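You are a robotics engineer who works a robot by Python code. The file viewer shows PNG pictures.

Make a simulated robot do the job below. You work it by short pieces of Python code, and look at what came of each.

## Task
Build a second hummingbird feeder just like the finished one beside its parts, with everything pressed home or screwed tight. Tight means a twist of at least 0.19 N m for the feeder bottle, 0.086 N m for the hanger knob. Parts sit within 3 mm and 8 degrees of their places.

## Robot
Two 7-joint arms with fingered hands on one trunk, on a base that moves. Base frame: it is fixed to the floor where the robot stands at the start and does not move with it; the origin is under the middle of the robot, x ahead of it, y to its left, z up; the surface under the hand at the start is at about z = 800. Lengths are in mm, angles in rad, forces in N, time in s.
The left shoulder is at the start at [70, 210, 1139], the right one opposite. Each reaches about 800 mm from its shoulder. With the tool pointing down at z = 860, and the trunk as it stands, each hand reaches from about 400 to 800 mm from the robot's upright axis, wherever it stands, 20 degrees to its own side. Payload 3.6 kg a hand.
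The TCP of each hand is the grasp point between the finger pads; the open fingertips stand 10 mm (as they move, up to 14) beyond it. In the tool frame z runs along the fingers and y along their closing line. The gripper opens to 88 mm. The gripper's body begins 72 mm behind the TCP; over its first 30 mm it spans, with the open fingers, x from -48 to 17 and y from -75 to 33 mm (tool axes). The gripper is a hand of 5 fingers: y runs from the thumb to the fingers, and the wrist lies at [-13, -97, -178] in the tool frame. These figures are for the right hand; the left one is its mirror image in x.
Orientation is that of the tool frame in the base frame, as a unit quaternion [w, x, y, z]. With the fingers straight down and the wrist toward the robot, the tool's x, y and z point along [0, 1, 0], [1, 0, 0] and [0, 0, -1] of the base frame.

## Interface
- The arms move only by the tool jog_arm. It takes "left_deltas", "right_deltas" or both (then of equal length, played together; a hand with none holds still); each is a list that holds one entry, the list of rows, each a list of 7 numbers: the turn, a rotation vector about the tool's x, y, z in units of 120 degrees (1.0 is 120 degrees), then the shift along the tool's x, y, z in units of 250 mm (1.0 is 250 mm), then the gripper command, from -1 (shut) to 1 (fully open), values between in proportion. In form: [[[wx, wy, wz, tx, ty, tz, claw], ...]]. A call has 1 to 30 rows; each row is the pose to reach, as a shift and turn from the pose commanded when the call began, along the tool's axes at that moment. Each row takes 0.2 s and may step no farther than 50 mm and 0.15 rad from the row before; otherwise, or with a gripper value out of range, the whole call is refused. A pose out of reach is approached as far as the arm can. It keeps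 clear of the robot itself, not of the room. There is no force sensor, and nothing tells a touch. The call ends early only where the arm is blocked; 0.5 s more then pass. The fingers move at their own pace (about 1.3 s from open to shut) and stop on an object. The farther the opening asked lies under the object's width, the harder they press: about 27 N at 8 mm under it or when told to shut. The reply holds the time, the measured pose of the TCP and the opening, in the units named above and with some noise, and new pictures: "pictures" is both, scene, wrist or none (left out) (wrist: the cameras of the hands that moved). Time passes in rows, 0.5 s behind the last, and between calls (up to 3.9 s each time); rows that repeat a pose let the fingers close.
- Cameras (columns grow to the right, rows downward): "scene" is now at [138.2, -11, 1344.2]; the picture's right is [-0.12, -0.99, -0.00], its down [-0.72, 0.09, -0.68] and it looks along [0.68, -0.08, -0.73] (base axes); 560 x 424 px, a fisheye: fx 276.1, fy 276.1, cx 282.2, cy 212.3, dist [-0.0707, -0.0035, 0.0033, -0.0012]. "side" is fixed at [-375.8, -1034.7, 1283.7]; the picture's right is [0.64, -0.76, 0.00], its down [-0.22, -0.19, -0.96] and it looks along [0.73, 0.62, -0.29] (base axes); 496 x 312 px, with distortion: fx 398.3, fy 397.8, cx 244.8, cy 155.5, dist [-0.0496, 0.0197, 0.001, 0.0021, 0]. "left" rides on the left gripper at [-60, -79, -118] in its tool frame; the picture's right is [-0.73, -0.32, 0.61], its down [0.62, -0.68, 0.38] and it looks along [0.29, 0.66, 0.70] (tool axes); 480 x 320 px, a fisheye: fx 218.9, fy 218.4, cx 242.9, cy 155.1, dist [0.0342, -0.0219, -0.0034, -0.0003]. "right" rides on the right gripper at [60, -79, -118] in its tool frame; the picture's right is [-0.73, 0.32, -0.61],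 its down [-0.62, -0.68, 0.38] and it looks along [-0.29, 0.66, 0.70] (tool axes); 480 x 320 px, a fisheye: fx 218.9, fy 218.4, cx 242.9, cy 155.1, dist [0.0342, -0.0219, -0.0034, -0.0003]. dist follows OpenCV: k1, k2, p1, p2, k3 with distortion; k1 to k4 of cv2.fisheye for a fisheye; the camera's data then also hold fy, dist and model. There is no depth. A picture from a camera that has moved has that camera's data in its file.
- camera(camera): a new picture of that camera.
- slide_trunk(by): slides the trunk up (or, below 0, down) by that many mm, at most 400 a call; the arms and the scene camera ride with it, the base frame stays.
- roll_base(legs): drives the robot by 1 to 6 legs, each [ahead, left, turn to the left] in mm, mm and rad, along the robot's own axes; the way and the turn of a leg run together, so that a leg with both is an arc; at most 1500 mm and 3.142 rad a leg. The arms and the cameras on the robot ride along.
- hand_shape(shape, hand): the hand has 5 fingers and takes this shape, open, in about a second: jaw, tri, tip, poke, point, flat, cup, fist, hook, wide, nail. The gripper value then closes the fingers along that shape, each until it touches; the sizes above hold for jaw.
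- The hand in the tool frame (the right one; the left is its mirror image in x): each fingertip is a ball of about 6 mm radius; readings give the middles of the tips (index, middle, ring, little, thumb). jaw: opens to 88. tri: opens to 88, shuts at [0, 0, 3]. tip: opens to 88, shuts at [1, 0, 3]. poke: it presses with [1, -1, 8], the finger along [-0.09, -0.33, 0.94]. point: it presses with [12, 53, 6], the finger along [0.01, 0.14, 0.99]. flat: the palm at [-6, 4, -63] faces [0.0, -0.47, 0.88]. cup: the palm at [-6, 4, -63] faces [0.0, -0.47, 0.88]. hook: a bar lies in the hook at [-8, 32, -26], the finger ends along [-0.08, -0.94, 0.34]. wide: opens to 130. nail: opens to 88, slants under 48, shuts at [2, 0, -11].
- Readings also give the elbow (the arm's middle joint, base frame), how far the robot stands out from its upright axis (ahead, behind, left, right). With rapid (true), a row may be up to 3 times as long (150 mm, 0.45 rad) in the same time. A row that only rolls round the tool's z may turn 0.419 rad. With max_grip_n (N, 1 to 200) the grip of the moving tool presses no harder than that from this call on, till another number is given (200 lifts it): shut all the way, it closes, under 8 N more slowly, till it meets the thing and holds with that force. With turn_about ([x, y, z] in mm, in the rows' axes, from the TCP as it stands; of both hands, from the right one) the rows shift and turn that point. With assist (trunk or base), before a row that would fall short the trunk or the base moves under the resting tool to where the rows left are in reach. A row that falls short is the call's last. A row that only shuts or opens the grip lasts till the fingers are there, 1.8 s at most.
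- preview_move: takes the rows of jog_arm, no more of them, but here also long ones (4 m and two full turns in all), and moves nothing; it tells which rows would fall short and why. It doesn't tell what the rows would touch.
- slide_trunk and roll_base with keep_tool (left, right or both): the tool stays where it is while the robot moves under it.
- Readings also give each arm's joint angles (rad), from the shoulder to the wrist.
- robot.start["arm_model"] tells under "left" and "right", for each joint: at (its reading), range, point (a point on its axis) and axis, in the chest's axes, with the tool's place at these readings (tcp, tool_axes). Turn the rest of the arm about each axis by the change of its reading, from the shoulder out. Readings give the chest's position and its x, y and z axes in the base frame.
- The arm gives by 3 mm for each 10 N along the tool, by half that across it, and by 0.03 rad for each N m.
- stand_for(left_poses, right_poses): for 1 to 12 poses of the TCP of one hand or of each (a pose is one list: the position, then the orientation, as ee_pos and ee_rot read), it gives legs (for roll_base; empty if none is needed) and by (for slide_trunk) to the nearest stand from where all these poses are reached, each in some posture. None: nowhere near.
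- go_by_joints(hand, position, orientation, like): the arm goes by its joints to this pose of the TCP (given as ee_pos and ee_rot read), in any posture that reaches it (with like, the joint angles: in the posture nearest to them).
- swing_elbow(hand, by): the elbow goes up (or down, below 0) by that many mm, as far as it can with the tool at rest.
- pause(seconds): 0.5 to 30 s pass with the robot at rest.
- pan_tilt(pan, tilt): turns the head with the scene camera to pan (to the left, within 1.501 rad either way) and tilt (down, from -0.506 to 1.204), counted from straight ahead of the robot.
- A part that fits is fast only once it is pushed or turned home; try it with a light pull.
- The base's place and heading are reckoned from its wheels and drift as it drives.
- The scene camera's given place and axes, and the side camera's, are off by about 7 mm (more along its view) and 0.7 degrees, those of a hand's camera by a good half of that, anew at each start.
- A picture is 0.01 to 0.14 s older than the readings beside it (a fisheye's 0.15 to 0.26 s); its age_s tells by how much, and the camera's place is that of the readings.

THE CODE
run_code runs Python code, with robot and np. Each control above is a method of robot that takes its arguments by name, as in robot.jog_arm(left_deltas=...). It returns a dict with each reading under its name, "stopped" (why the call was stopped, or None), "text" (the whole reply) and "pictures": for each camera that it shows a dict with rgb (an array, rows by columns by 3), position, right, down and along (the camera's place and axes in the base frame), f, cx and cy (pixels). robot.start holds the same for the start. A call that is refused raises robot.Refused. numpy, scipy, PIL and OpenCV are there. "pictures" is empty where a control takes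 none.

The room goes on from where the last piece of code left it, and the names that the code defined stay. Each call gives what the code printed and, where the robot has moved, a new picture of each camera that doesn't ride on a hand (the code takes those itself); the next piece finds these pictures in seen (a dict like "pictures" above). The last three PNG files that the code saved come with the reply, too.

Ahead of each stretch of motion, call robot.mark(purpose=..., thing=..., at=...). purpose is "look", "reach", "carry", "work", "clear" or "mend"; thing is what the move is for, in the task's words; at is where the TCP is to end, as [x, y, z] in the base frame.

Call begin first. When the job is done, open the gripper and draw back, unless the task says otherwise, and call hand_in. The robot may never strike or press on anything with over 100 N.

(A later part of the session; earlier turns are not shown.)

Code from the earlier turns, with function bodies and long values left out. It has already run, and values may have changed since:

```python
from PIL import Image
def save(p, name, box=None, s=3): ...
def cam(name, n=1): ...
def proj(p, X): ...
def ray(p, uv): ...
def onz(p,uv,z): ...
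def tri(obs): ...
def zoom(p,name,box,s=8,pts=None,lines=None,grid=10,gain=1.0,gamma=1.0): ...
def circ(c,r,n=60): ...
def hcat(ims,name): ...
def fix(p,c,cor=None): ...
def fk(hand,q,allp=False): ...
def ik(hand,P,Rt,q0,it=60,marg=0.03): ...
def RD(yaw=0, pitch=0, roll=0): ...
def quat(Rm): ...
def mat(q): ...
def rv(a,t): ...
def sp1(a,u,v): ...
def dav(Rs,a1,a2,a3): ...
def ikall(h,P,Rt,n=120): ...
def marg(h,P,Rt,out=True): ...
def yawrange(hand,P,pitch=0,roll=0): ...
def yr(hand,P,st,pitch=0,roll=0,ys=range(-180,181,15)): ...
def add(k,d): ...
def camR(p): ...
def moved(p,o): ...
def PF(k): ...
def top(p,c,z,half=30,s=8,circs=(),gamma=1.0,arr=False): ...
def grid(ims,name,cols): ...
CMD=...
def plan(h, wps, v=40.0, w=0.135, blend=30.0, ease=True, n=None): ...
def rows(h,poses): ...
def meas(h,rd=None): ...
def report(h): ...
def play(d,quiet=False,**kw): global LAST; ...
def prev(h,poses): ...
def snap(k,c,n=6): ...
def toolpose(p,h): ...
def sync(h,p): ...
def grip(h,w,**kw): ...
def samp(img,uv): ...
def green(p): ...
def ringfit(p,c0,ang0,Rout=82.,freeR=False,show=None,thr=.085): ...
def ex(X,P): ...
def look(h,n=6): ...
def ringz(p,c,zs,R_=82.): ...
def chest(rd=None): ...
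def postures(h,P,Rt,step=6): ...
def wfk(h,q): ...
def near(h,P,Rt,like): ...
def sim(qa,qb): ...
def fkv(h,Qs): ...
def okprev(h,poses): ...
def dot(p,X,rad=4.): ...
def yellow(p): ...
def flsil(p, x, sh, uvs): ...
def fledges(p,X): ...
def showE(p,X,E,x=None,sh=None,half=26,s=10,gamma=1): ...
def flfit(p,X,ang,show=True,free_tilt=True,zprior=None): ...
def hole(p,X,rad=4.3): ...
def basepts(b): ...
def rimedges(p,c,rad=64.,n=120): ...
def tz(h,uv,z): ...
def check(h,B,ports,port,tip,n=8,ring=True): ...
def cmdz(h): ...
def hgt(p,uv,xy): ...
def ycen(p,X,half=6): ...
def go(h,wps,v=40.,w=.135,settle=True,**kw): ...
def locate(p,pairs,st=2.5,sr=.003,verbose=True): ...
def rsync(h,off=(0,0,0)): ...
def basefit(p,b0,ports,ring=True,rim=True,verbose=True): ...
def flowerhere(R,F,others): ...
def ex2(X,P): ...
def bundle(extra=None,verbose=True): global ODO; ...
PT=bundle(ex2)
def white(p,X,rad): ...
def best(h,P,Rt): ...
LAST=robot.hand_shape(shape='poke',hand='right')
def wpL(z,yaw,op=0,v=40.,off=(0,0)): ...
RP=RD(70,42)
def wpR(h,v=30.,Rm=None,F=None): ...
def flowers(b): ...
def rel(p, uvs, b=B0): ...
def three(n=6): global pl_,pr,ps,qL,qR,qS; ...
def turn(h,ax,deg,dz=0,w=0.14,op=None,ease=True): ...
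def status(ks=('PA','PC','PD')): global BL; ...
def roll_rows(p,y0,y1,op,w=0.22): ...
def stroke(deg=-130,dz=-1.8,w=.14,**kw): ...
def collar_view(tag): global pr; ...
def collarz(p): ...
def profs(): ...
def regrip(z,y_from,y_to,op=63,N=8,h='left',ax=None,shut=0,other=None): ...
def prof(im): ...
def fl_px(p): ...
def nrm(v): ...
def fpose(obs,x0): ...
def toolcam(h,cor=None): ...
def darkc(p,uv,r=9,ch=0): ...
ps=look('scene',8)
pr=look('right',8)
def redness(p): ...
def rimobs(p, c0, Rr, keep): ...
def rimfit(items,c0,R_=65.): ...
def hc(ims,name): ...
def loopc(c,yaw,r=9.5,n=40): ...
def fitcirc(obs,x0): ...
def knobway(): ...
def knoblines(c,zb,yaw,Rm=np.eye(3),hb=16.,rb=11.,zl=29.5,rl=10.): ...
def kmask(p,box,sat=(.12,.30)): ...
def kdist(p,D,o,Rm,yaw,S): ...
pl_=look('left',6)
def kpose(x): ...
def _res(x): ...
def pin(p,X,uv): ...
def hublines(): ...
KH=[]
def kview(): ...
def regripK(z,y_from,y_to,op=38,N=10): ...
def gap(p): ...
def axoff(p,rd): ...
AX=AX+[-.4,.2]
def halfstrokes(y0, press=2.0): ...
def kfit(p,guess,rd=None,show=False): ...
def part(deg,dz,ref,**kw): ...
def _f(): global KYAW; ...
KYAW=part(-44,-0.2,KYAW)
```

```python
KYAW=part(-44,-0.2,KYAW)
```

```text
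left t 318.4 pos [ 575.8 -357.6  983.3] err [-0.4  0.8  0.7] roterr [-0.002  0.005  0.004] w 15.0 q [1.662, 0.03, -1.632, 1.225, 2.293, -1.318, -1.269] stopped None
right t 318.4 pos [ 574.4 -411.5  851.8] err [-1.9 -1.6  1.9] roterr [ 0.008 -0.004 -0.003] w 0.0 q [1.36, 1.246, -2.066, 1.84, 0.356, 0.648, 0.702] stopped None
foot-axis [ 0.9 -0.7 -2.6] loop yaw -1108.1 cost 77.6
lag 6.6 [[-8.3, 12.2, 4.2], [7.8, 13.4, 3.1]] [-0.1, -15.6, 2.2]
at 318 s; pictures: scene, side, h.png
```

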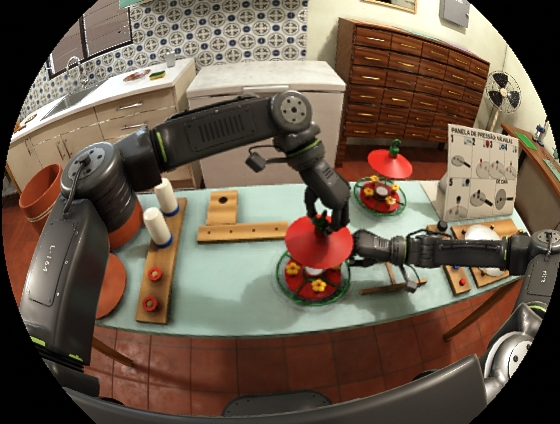

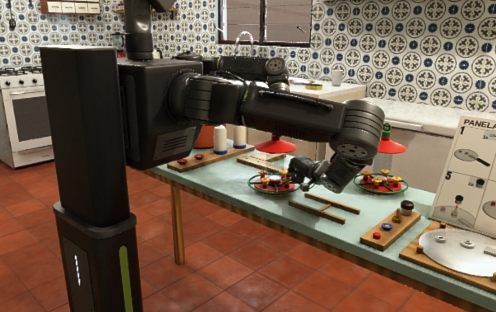

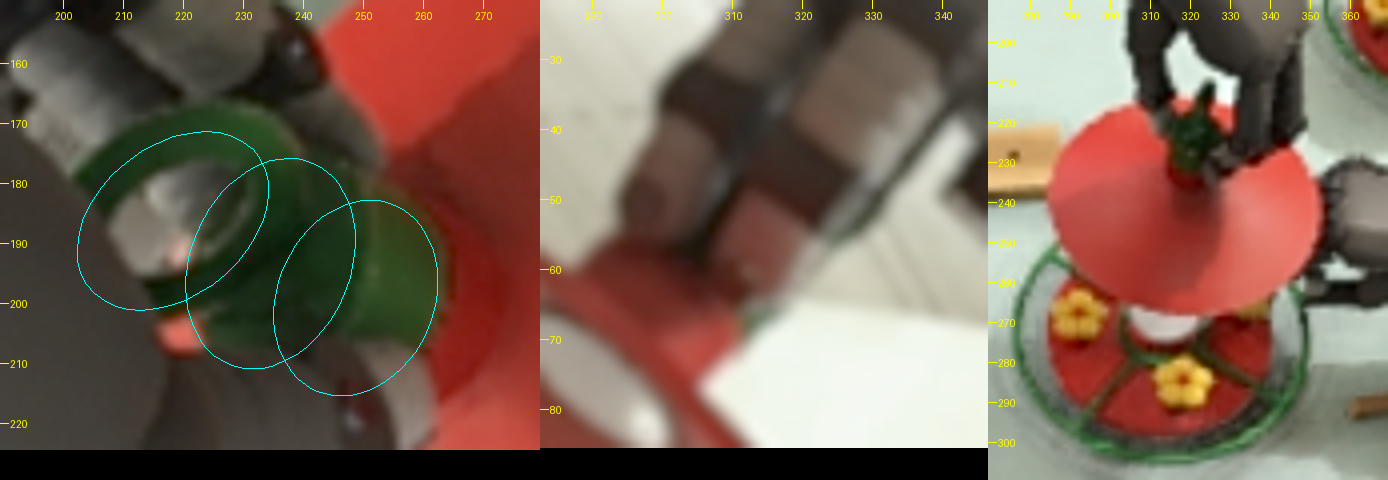

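```python
robot.mark(purpose='work',thing='hanger knob',at=[*map(float,AX),984.3])
regripK(984.3,-136,-8,N=14); three(8); KYAW=kfit(pl_,KYAW)[3]; axoff(pl_,LAST); kview(); print(LAST['left_fingertips'])
def twist(deg,press):
    global KYAW
    pl=turn('left',AX,deg,0,w=.08); pl=[(p-[0,0,press*min(1,(j+1)/2)],Rm,g) for j,(p,Rm,g) in enumerate(pl)]
    assert okprev('left',pl); robot.mark(purpose='work',thing='hanger knob',at=[float(v) for v in pl[-1][0]])
    play({'left':pl}); report('right')
    three(6); x,im=kfit(pl_,KYAW+deg*.6,show=True); print('turned',round(x[3]-KYAW,1),LAST['left_fingertips'][:2],LAST['left_fingertips'][4]); KYAW=x[3]
    hc([im,zoom(pr,None,(283,22,347,86),7,gamma=.6),zoom(ps,None,(270,190,370,310),4,gamma=.7)],'h2.png')
twist(-30,2.5)
hc([zoom(KH[-1]['r'],None,(90,100,270,280),4,gamma=.7,grid=20),zoom(pr,None,(90,100,270,280),4,gamma=.7,grid=20)],'r.png')
```

```text
left t 323.3 pos [ 574.4 -358.9  983.7] err [-1.8 -0.5 -0.6] roterr [-0.003  0.003 -0.003] w 17.7 q [2.082, -0.054, -1.923, 1.827, 1.316, -1.19, 1.834] stopped None
foot-axis [ 0.3 -0.3 -2. ] loop yaw -1121.0 cost 61.6
axis - TCP world [-1.3  1. ] tool [ 0.8 -1.4] R 65.1 35
[[-7.2, 15.3, 3.9], [6.8, 15.4, 2.9], [21.6, -6.2, -47.0], [31.3, -6.5, -53.0], [-0.1, -15.6, 2.2]]
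left t 325.5 pos [ 575.2 -358.1  983.6] err [-1.   0.3  1.8] roterr [ 0.001 -0.002  0.002] w 15.8 q [1.983, 0.115, -1.888, 1.887, 1.225, -0.934, 1.319] stopped None
right t 325.5 pos [ 574.5 -411.6  851.7] err [-1.8 -1.7  1.8] roterr [ 0.006 -0.004 -0.003] w 0.0 q [1.358, 1.244, -2.066, 1.834, 0.36, 0.651, 0.7] stopped None
foot-axis [ 0.9  0.7 -1.9] loop yaw -1149.9 cost 98.8
turned -28.9 [[-8.2, 12.4, 3.1], [8.4, 13.7, 2.8]] [0.1, -14.7, 3.1]
at 325 s; pictures: scene, side, l.png, h2.png, r.png
```

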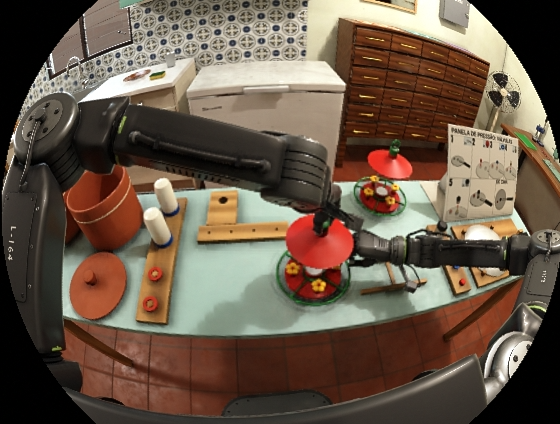

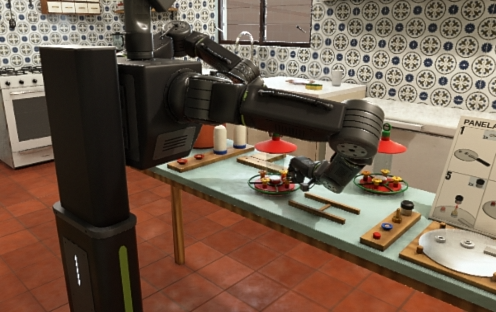

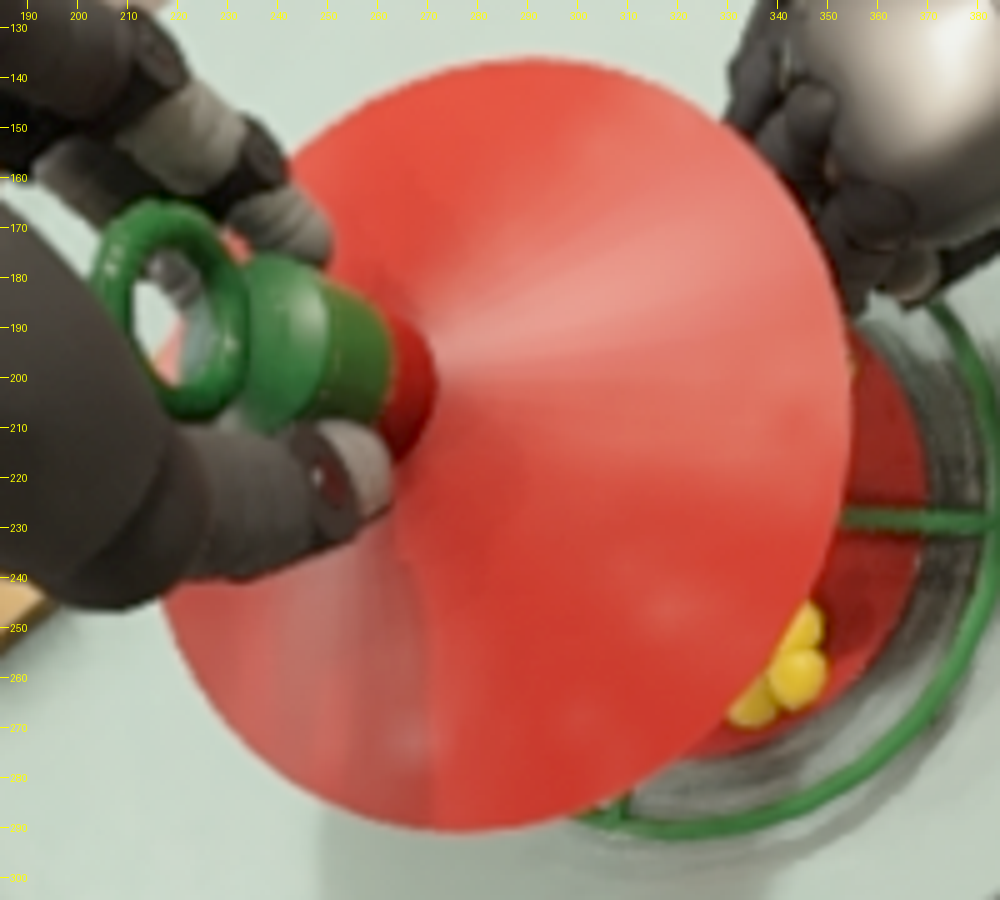

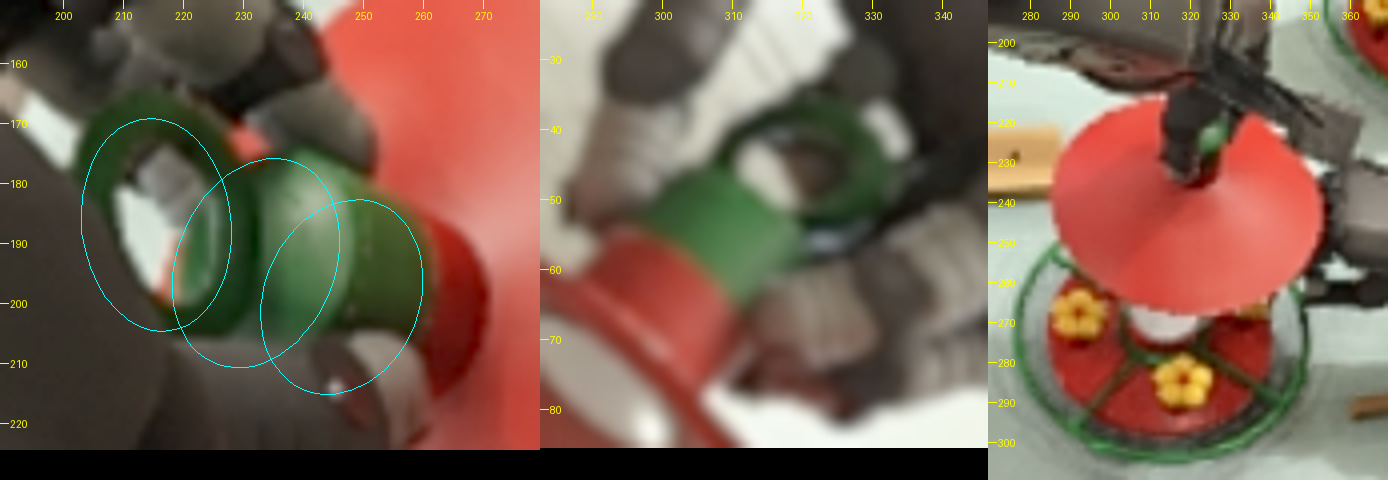

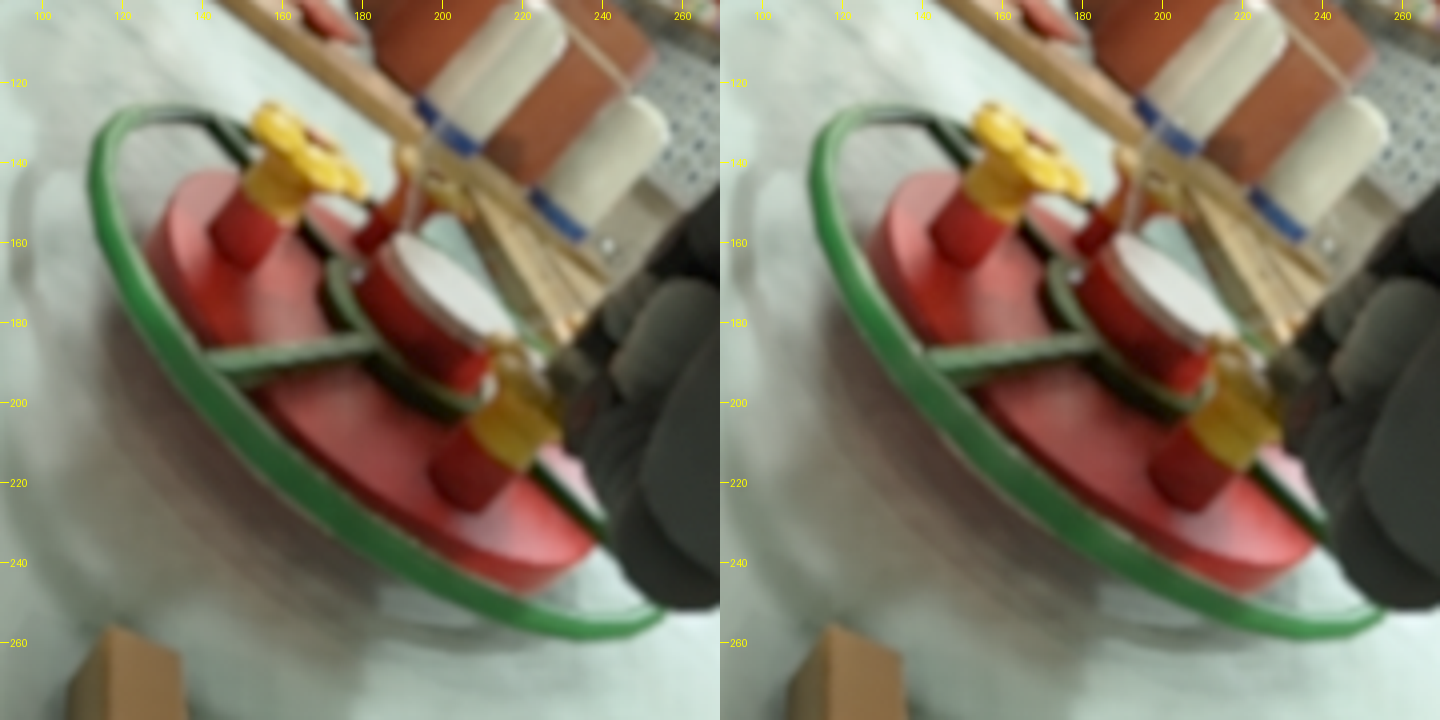

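```python
twist(-45,0.3)
```

```text
left t 328.2 pos [ 575.4 -357.7  983.3] err [-0.8  0.7  1.8] roterr [-0.004 -0.008 -0.   ] w 15.8 q [1.794, 0.232, -1.759, 1.719, 1.761, -0.756, 0.002] stopped None
right t 328.2 pos [ 574.6 -411.6  851.8] err [-1.7 -1.7  1.9] roterr [ 0.006 -0.004 -0.003] w 0.0 q [1.356, 1.244, -2.066, 1.836, 0.36, 0.651, 0.7] stopped None
foot-axis [ 2.   0.1 -2.1] loop yaw -1194.0 cost 147.6
turned -44.0 [[-6.2, 14.0, 4.1], [7.6, 13.8, 3.0]] [-1.6, -15.5, 2.8]
at 328 s; pictures: scene, side, h2.png
```

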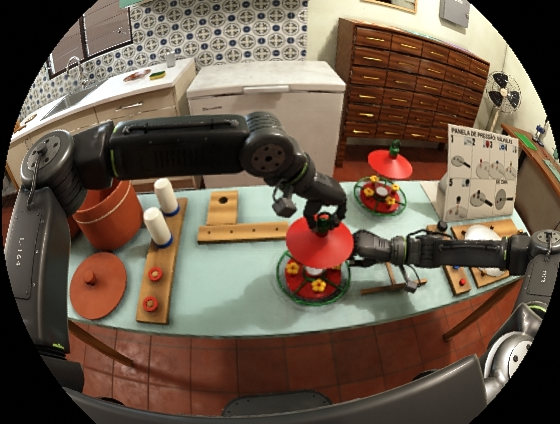

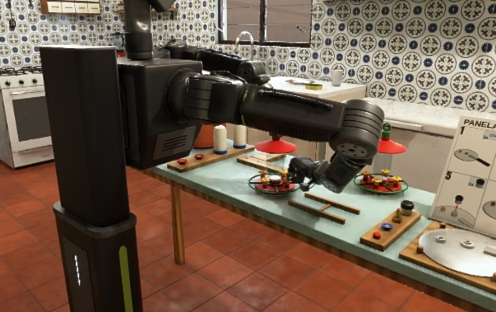

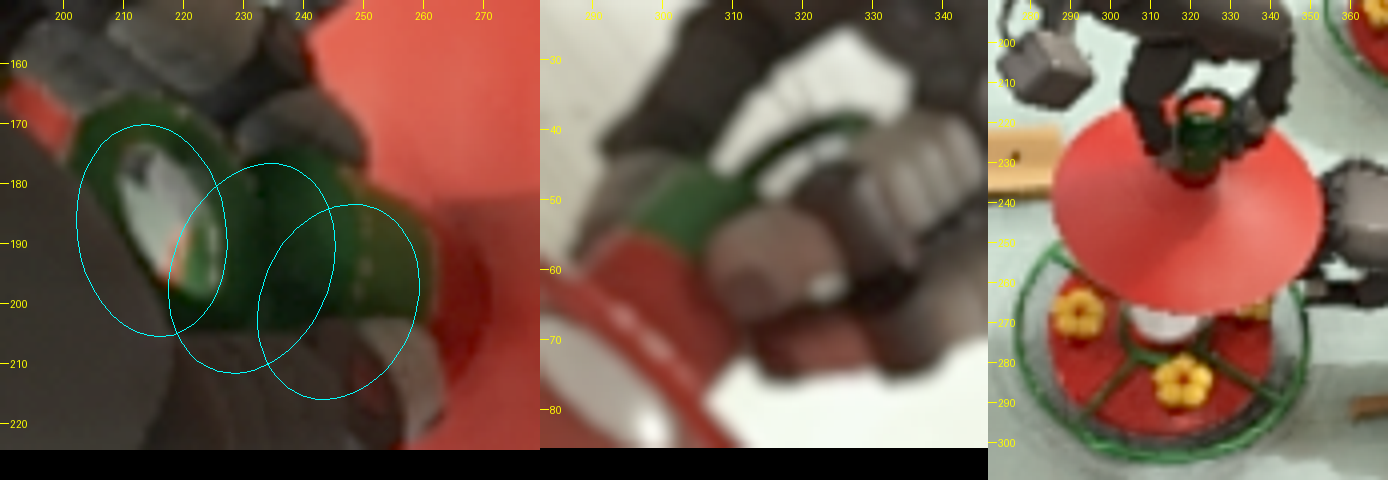

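```python
prevL=pl_; prevR=pr; prevS=ps
twist(-30,0.2)
hc([zoom(KH[-1]['l'],None,(190,150,280,235),6,gamma=.5),zoom(prevL,None,(190,150,280,235),6,gamma=.5),zoom(pl_,None,(190,150,280,235),6,gamma=.5)],'l.png')
hc([zoom(prevR,None,(90,100,270,280),4,gamma=.7,grid=20),zoom(pr,None,(90,100,270,280),4,gamma=.7,grid=20)],'r.png')
```

```text
left t 330.4 pos [ 574.9 -356.8  983.4] err [-1.3  1.6  2.1] roterr [-0.002 -0.002  0.003] w 15.8 q [1.609, 0.161, -1.559, 1.468, 2.035, -1.093, -0.766] stopped None
right t 330.4 pos [ 574.5 -411.9  851.9] err [-1.8 -2.   2. ] roterr [ 0.006 -0.004 -0.003] w 0.0 q [1.358, 1.246, -2.066, 1.836, 0.358, 0.651, 0.7] stopped None
foot-axis [ 0.9 -1.1 -0.1] loop yaw -1193.6 cost 66.6
turned 0.4 [[-7.5, 10.6, 1.7], [8.2, 16.5, 3.8]] [-0.3, -14.5, 1.9]
at 330 s; pictures: scene, side, h2.png, l.png, r.png
```

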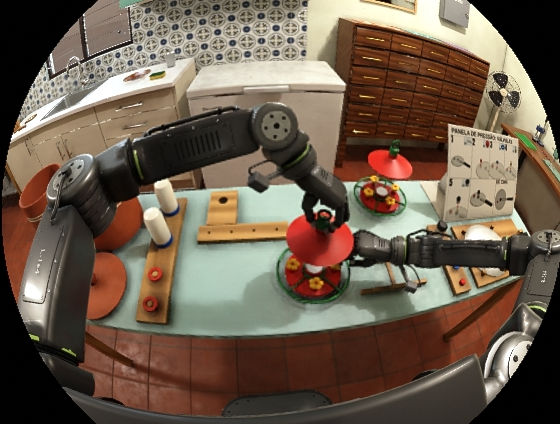

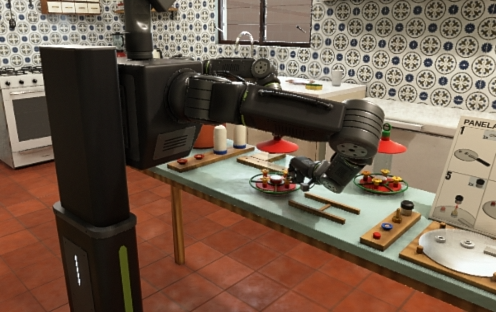

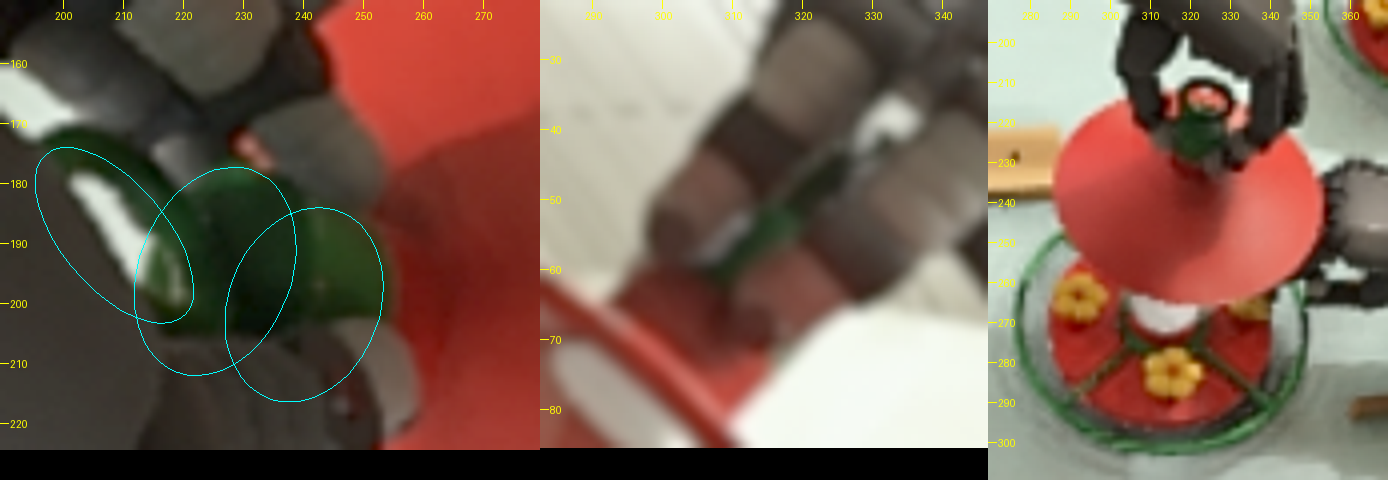

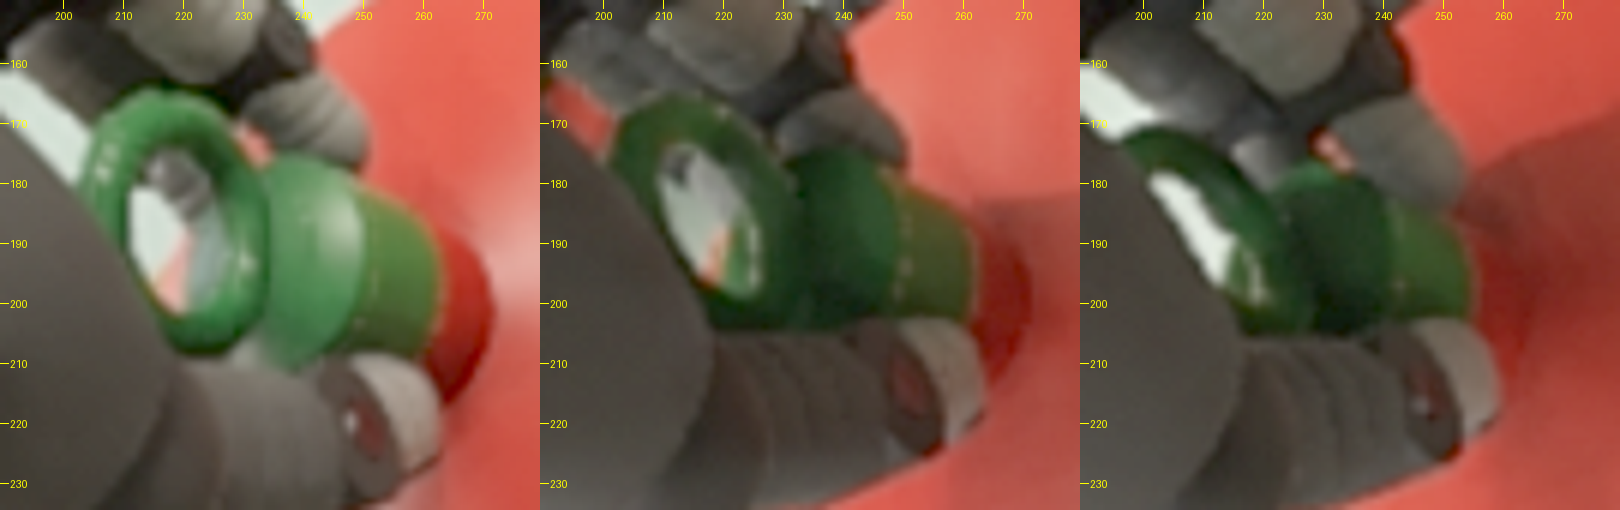

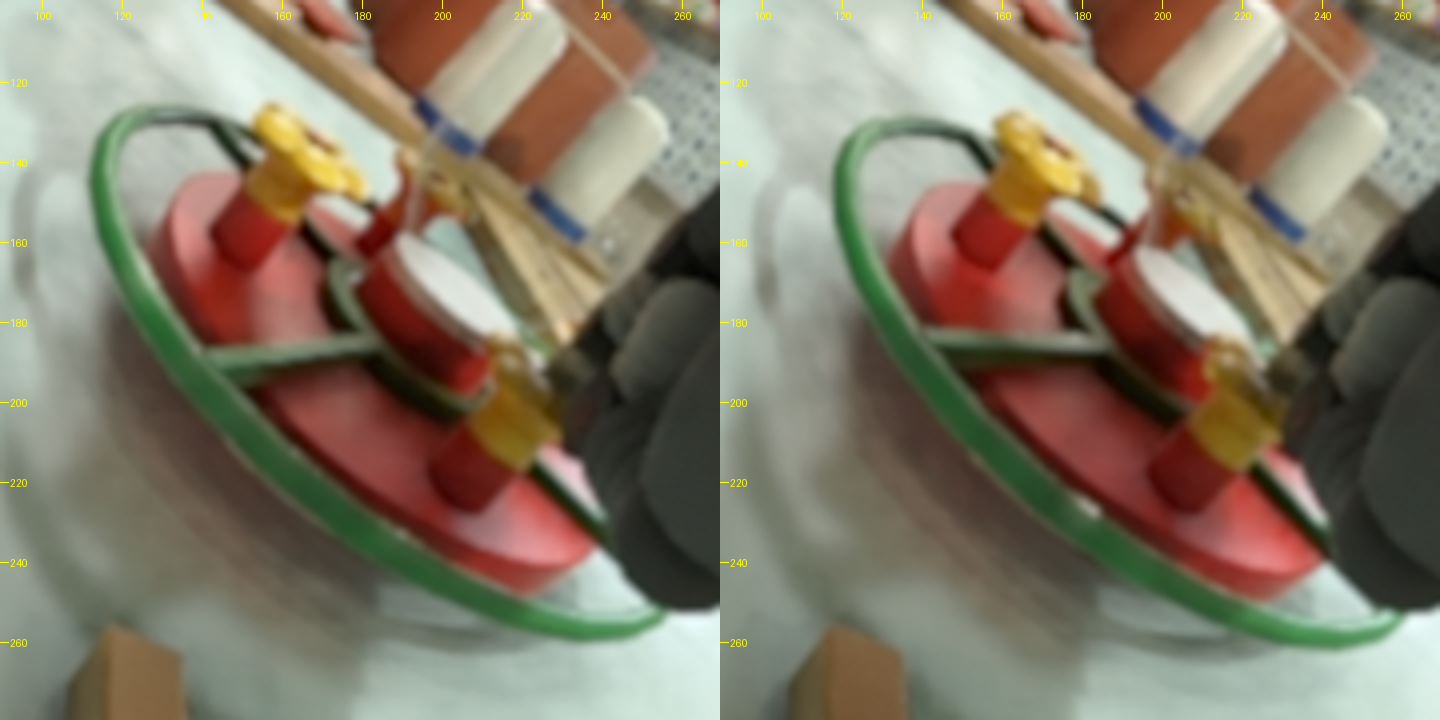

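```python
off=axoff(pl_,LAST)
print(CMD['left'][0],cmdz('left'),cmdz('right'))
Bn=np.array([579.5,-361,834.6,np.radians(-8)]); F=flowers(Bn)
qS=dict(ps); qS['position']=ps['position']+np.array([-3.4,-2.4,1.])
zoom(qS,'s.png',(270,190,370,310),8,gamma=.7,pts=np.array(list(F.values())),lines=[circ(np.r_[Bn[:2],941.5],65)])
zoom(pr,'r.png',(70,10,350,290),4,gamma=.7,grid=20,lines=[circ(np.r_[Bn[:2],941.5],65),circ(np.r_[Bn[:2],841.5],17.5)])
zoom(pl_,'l.png',(170,110,400,305),4,gamma=.6)
```

```text
axis - TCP world [ 7.1 -5.9] tool [8.8 2.6] R 67.1 9
[ 576.2 -358.4  981.3] [ 0.2 -0.6 -2.5] [ 0.9  0.7 -3.5]
at 330 s; pictures: scene, side, s.png, r.png, l.png
```

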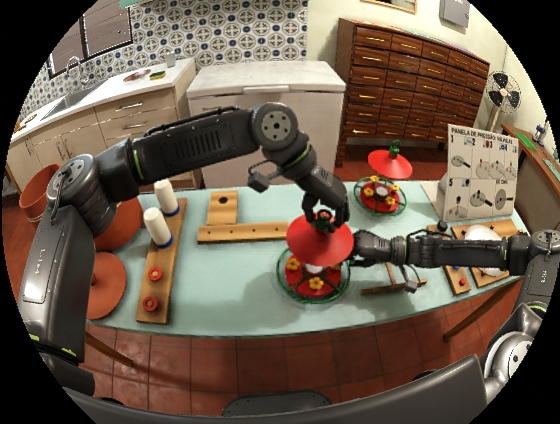

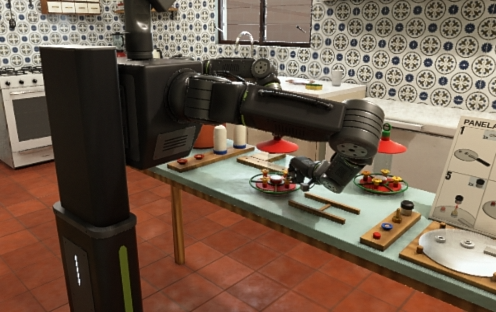

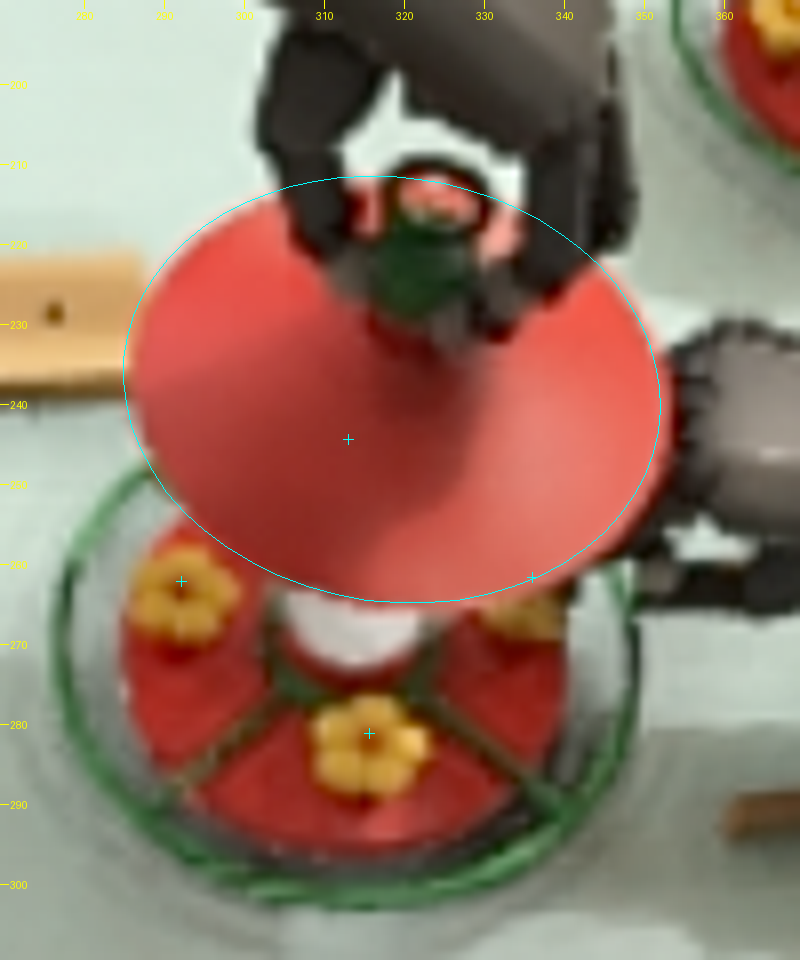

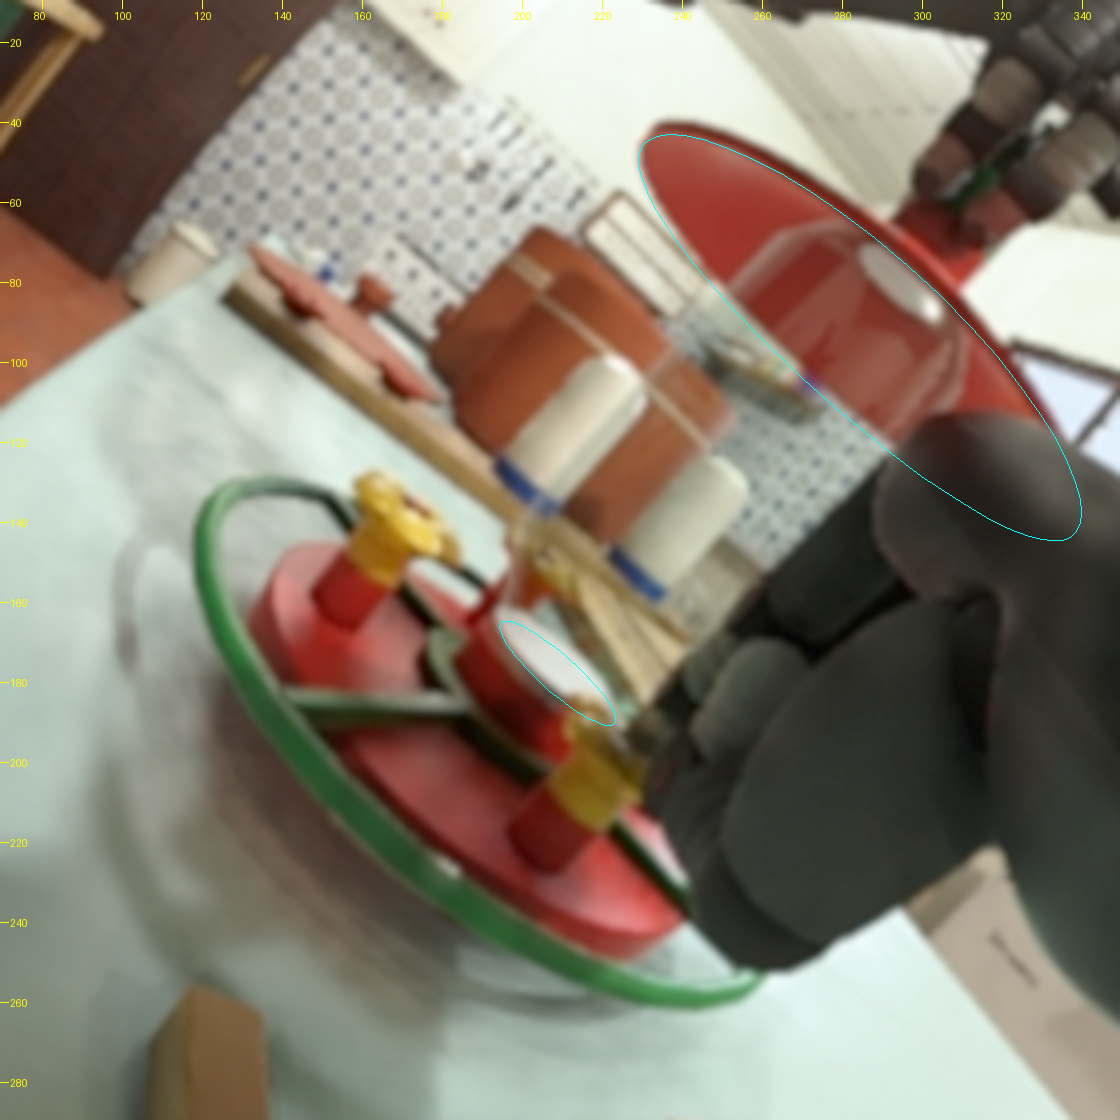

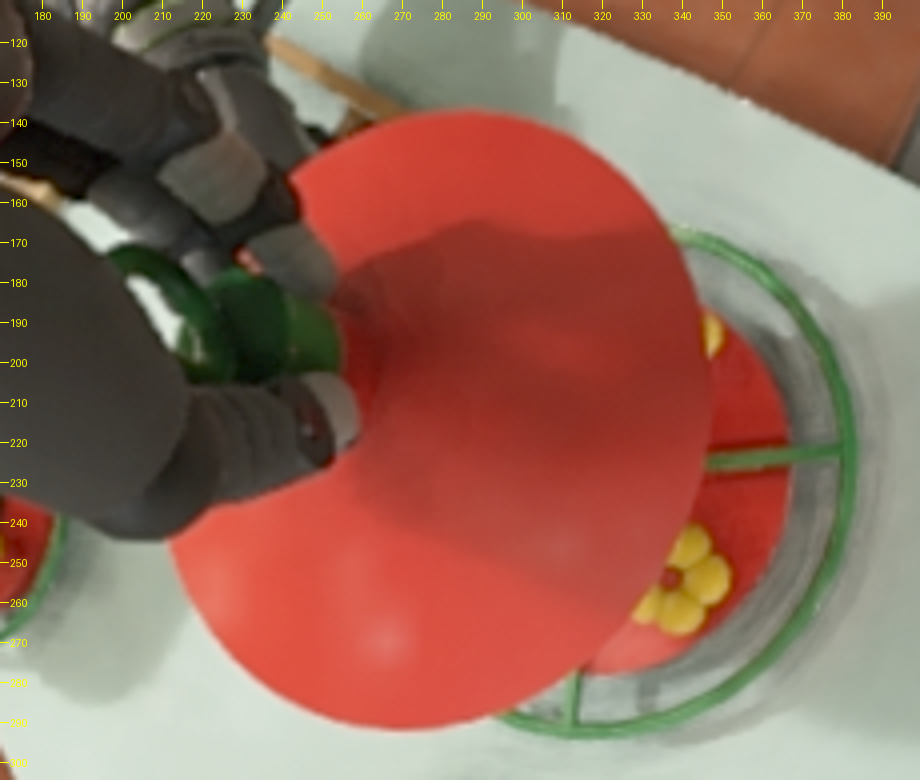

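```python
def _f():
    pa,Ra,_=CMD['left']; ra=CMD['right'][0].copy()
    pb=pa+[3.5,-1.8,3]
    pl0=[(pa+[1,-.5,2],Ra,0),(pa+[1,-.5,2],Ra,44)]
    keepL=list(CMD['left']); CMD['left']=[pl0[-1][0],Ra,44]
    pl=plan('left',[(pb+[0,0,6],Ra,50,7),(pb+[0,0,58],Ra,54,20),([570,-290,1062],RD(-85),60,32),([560,-140,1050],RD(-35),66,36)])
    CMD['left']=keepL
    n=len(pl); k=4
    prr=[(ra,RP,88)]*k+plan('right',[(ra+[0,-2,12],RP,88,6),(ra+[-2,-40,32],RP,88,18),([562,-515,925],RD(62,42),88,22)],n=n-k)
    print(n,[p[0].round() for p in pl],[p[0].round() for p in prr])
    assert okprev('left',pl0+pl) and okprev('right',prr)
    robot.mark(purpose='clear',thing='hanger knob',at=[float(v) for v in pl[-1][0]])
    play({'left':pl0})
    play({'left':pl,'right':prr})
_f()
three(8)
zoom(ps,'s.png',(260,130,430,320),6,gamma=.8)
Image.fromarray(pl_['rgb']).resize((1200,800),Image.BICUBIC).save('l.png')
Image.fromarray(pr['rgb']).resize((1200,800),Image.BICUBIC).save('r.png')
```

```text
15 [array([ 578., -359.,  986.]), array([ 580., -360.,  998.]), array([ 580., -360., 1018.]), array([ 580., -359., 1037.]), array([ 578., -346., 1046.]), array([ 575., -327., 1052.]), array([ 572., -308., 1057.]), array([ 570., -288., 1061.]), array([ 568., -265., 1060.]), array([ 567., -243., 1058.]), array([ 565., -220., 1056.]), array([ 564., -197., 1055.]), array([ 562., -174., 1053.]), array([ 561., -151., 1051.]), array([ 560., -140., 1050.])] [array([ 576., -410.,  850.]), array([ 576., -410.,  850.]), array([ 576., -410.,  850.]), array([ 576., -410.,  850.]), array([ 576., -410.,  852.]), array([ 576., -411.,  857.]), array([ 576., -413.,  862.]), array([ 576., -424.,  868.]), array([ 575., -437.,  875.]), array([ 574., -450.,  882.]), array([ 572., -464.,  891.]), array([ 569., -479.,  901.]),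 array([ 566., -493.,  911.]), array([ 563., -508.,  920.]), array([ 562., -515.,  925.])]
left t 332.3 pos [ 575.9 -357.9  984. ] err [-1.3  1.   0.7] roterr [-0.002 -0.002 -0.003] w 44.4 q [1.641, 0.154, -1.581, 1.457, 2.073, -1.086, -0.782] stopped None
left t 335.9 pos [ 558.7 -139.4 1048.9] err [-1.3  0.6 -1.1] roterr [ 0.001 -0.002  0.   ] w 65.0 q [2.166, 0.899, -1.876, 2.32, 1.454, -1.004, 0.906] stopped None
right t 335.9 pos [ 561.9 -517.4  923.6] err [-0.1 -2.4 -1.4] roterr [ 0.004  0.002 -0.004] w 0.0 q [1.566, 1.611, -2.047, 1.899, 0.045, 0.756, 1.108] stopped None
at 336 s; pictures: scene, side, s.png, l.png, r.png
```

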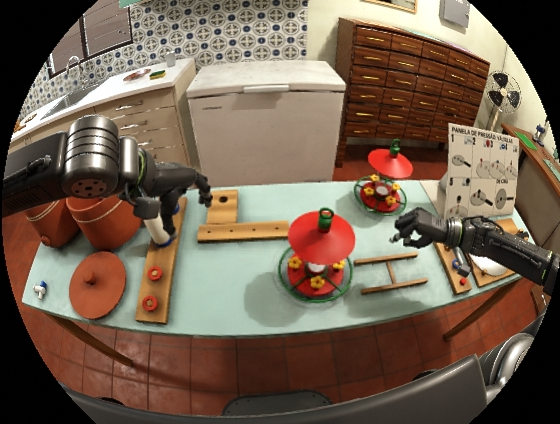

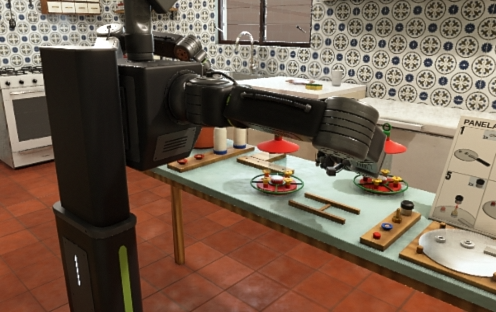

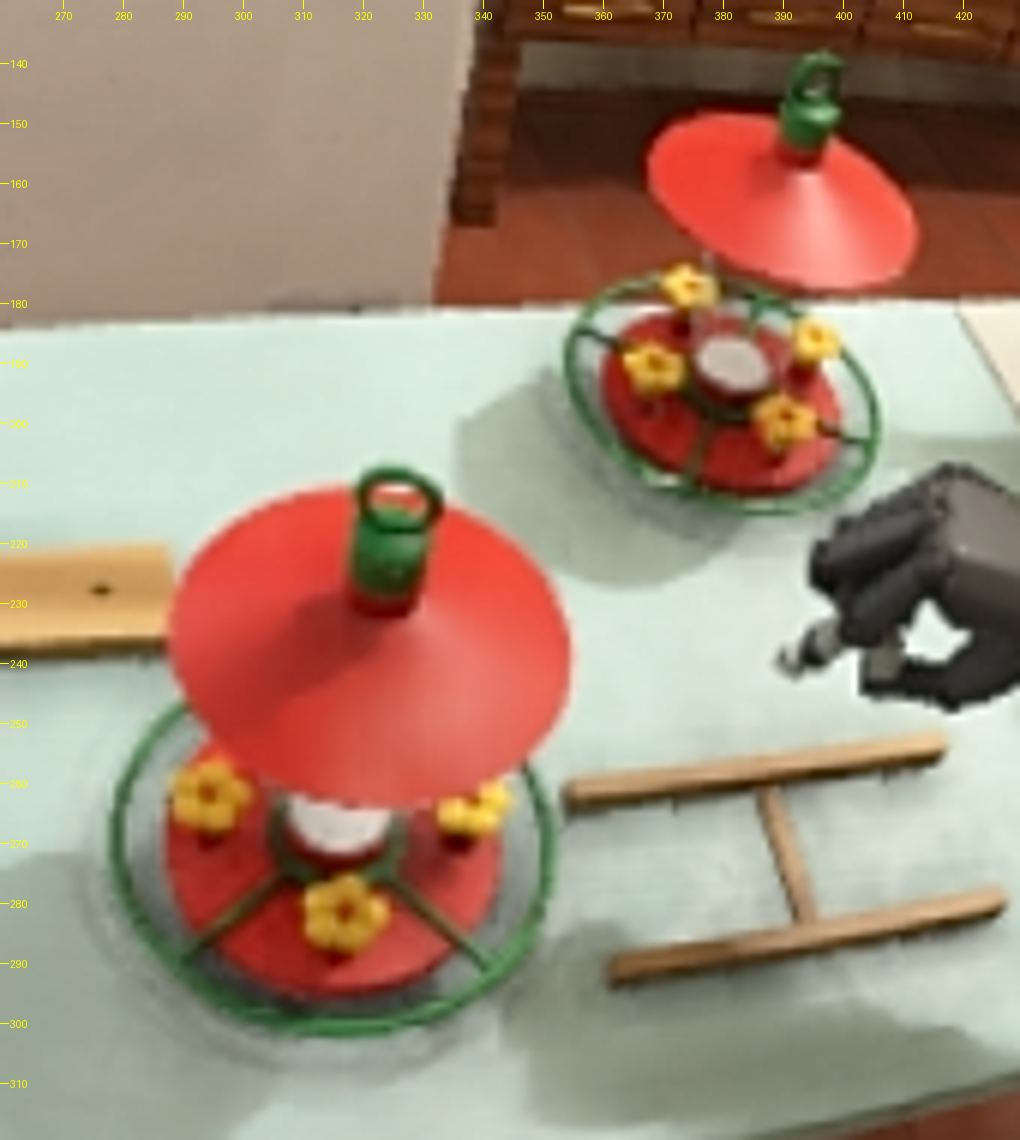

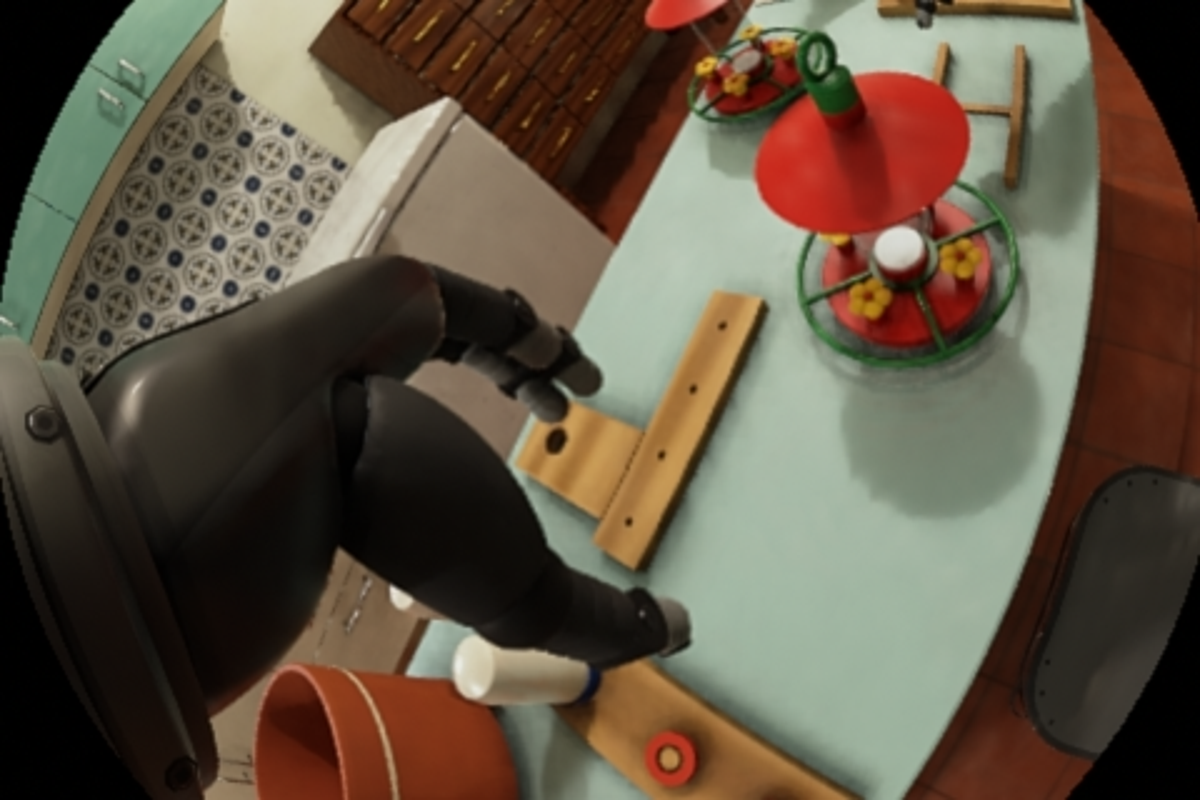

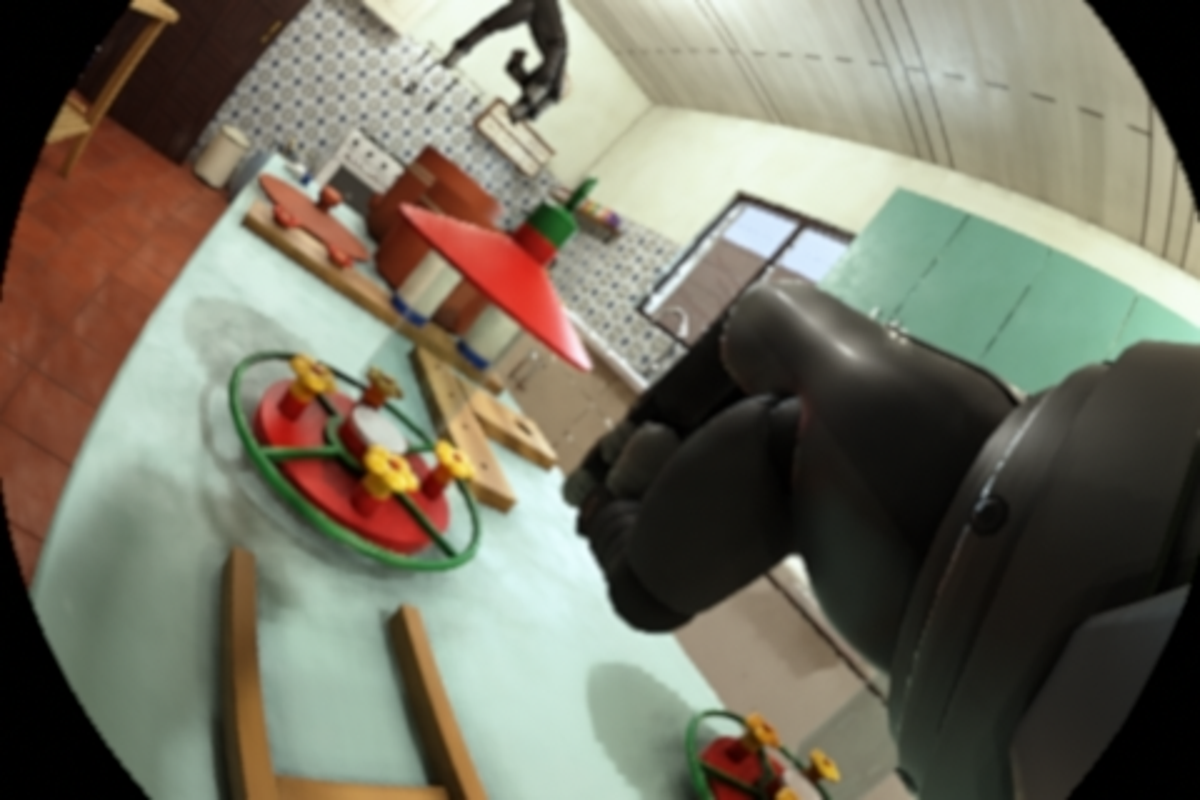

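```python
Bn=np.array([579.5,-362,834.6,np.radians(-8)]); F=flowers(Bn)
BLf,o=basefit(pl_,Bn,{'PC':'f','PD':'f'},rim=False)
BSf,o2=basefit(ps,np.r_[Bn[:2]+[3,1],Bn[2:]],{'PC':'f','PD':'f','PB':'f'},rim=False)
Fl=flowers(BLf)
Bm=np.array([796.1,-610.7,834.2,np.arctan2(PT['mF2'][1]-PT['mF4'][1],PT['mF2'][0]-PT['mF4'][0])])
BMf,o3=basefit(ps,Bm+[2,1,0,0],{k:'f' for k in('PA','PB','PC','PD')},rim=False)
def feeder_lines(b,z0=None):
    z=b[2]-834.6; c=b[:2]
    return [circ(np.r_[c,941.5+z],65),circ(np.r_[c,975.5+z],11.7),circ(np.r_[c,991+z],11.7),circ(np.r_[c,841+z],17.5)]
qS=rel(ps,o2,Bn); qM=rel(ps,o3,Bm)
a=zoom(qS,None,(275,200,360,305),8,gamma=.8,lines=feeder_lines(Bn),pts=np.array([np.r_[Bn[:2],1005.1]]+list(F.values())))
b=zoom(qM,None,(348,133,418,220),10,gamma=.8,lines=feeder_lines(np.r_[Bm[:2],834.6]),pts=np.array([np.r_[Bm[:2],1005.1]]+list(flowers(Bm).values())))
hc([a,b],'h.png')
lines=[circ(np.r_[basepts(Bn)[k][:2],834.6],7.5) for k in ('PA','PB','PC','PD')]
qR=rel(pr,{'PB':(156.8,185.8),'PC':(125.5,149),'PA':(182.5,182.8)},Bn)
zoom(qR,'r.png',(85,60,250,235),6,gamma=.8,lines=lines+feeder_lines(Bn),pts=np.array(list(F.values())))
S1_=PF('S1'); A=np.concatenate([S1_['rgb'][110:340],ps['rgb'][110:340]],0); Image.fromarray(A).resize((1400,1150),Image.BICUBIC).save('s.png')
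```

```text
ring c [ 581.9 -364.3  818.8] tilt [0.7 0.3] ang 34.1 R 82.9 n 68 rms 0.24
base [ 581.6 -363.   829.7] ang -9.9 sd [0.65 0.65 0.78] rim n 0 cost 2.7 res [-0.2  0.   0.1 -0.1]
ring c [ 585.1 -364.9  815.1] tilt [0.4 1.2] ang 33.8 R 82.9 n 61 rms 0.22
base [ 585.3 -363.6  826.2] ang -9.2 sd [0.86 0.54 0.77] rim n 0 cost 12.9 res [-0.  -0.4  0.1  0.1  5.8  1.5]
ring c [ 811.4 -621.8  806.4] tilt [-1.  -0.3] ang 52.7 R 82.9 n 61 rms 0.29
base [ 811.4 -622.1  817.6] ang 7.3 sd [0.86 0.67 0.79] rim n 0 cost 15.4 res [ 0.1  1.3 -0.2  0.2  0.  -0.2 -2.2  4.6]
shift [-19.8    2.01  29.18] res [-1.67 -1.3  -1.08  0.36  2.92  0.98]
shift [-9.96  8.21  5.71] res [ 0.68 -0.32  0.58 -1.21  0.67 -1.58 -1.84  3.06]
shift [0.13 0.31 0.94] res [ 0.91  0.72 -0.12 -0.41 -0.99 -0.44]
at 336 s; pictures: h.png, r.png, s.png
```

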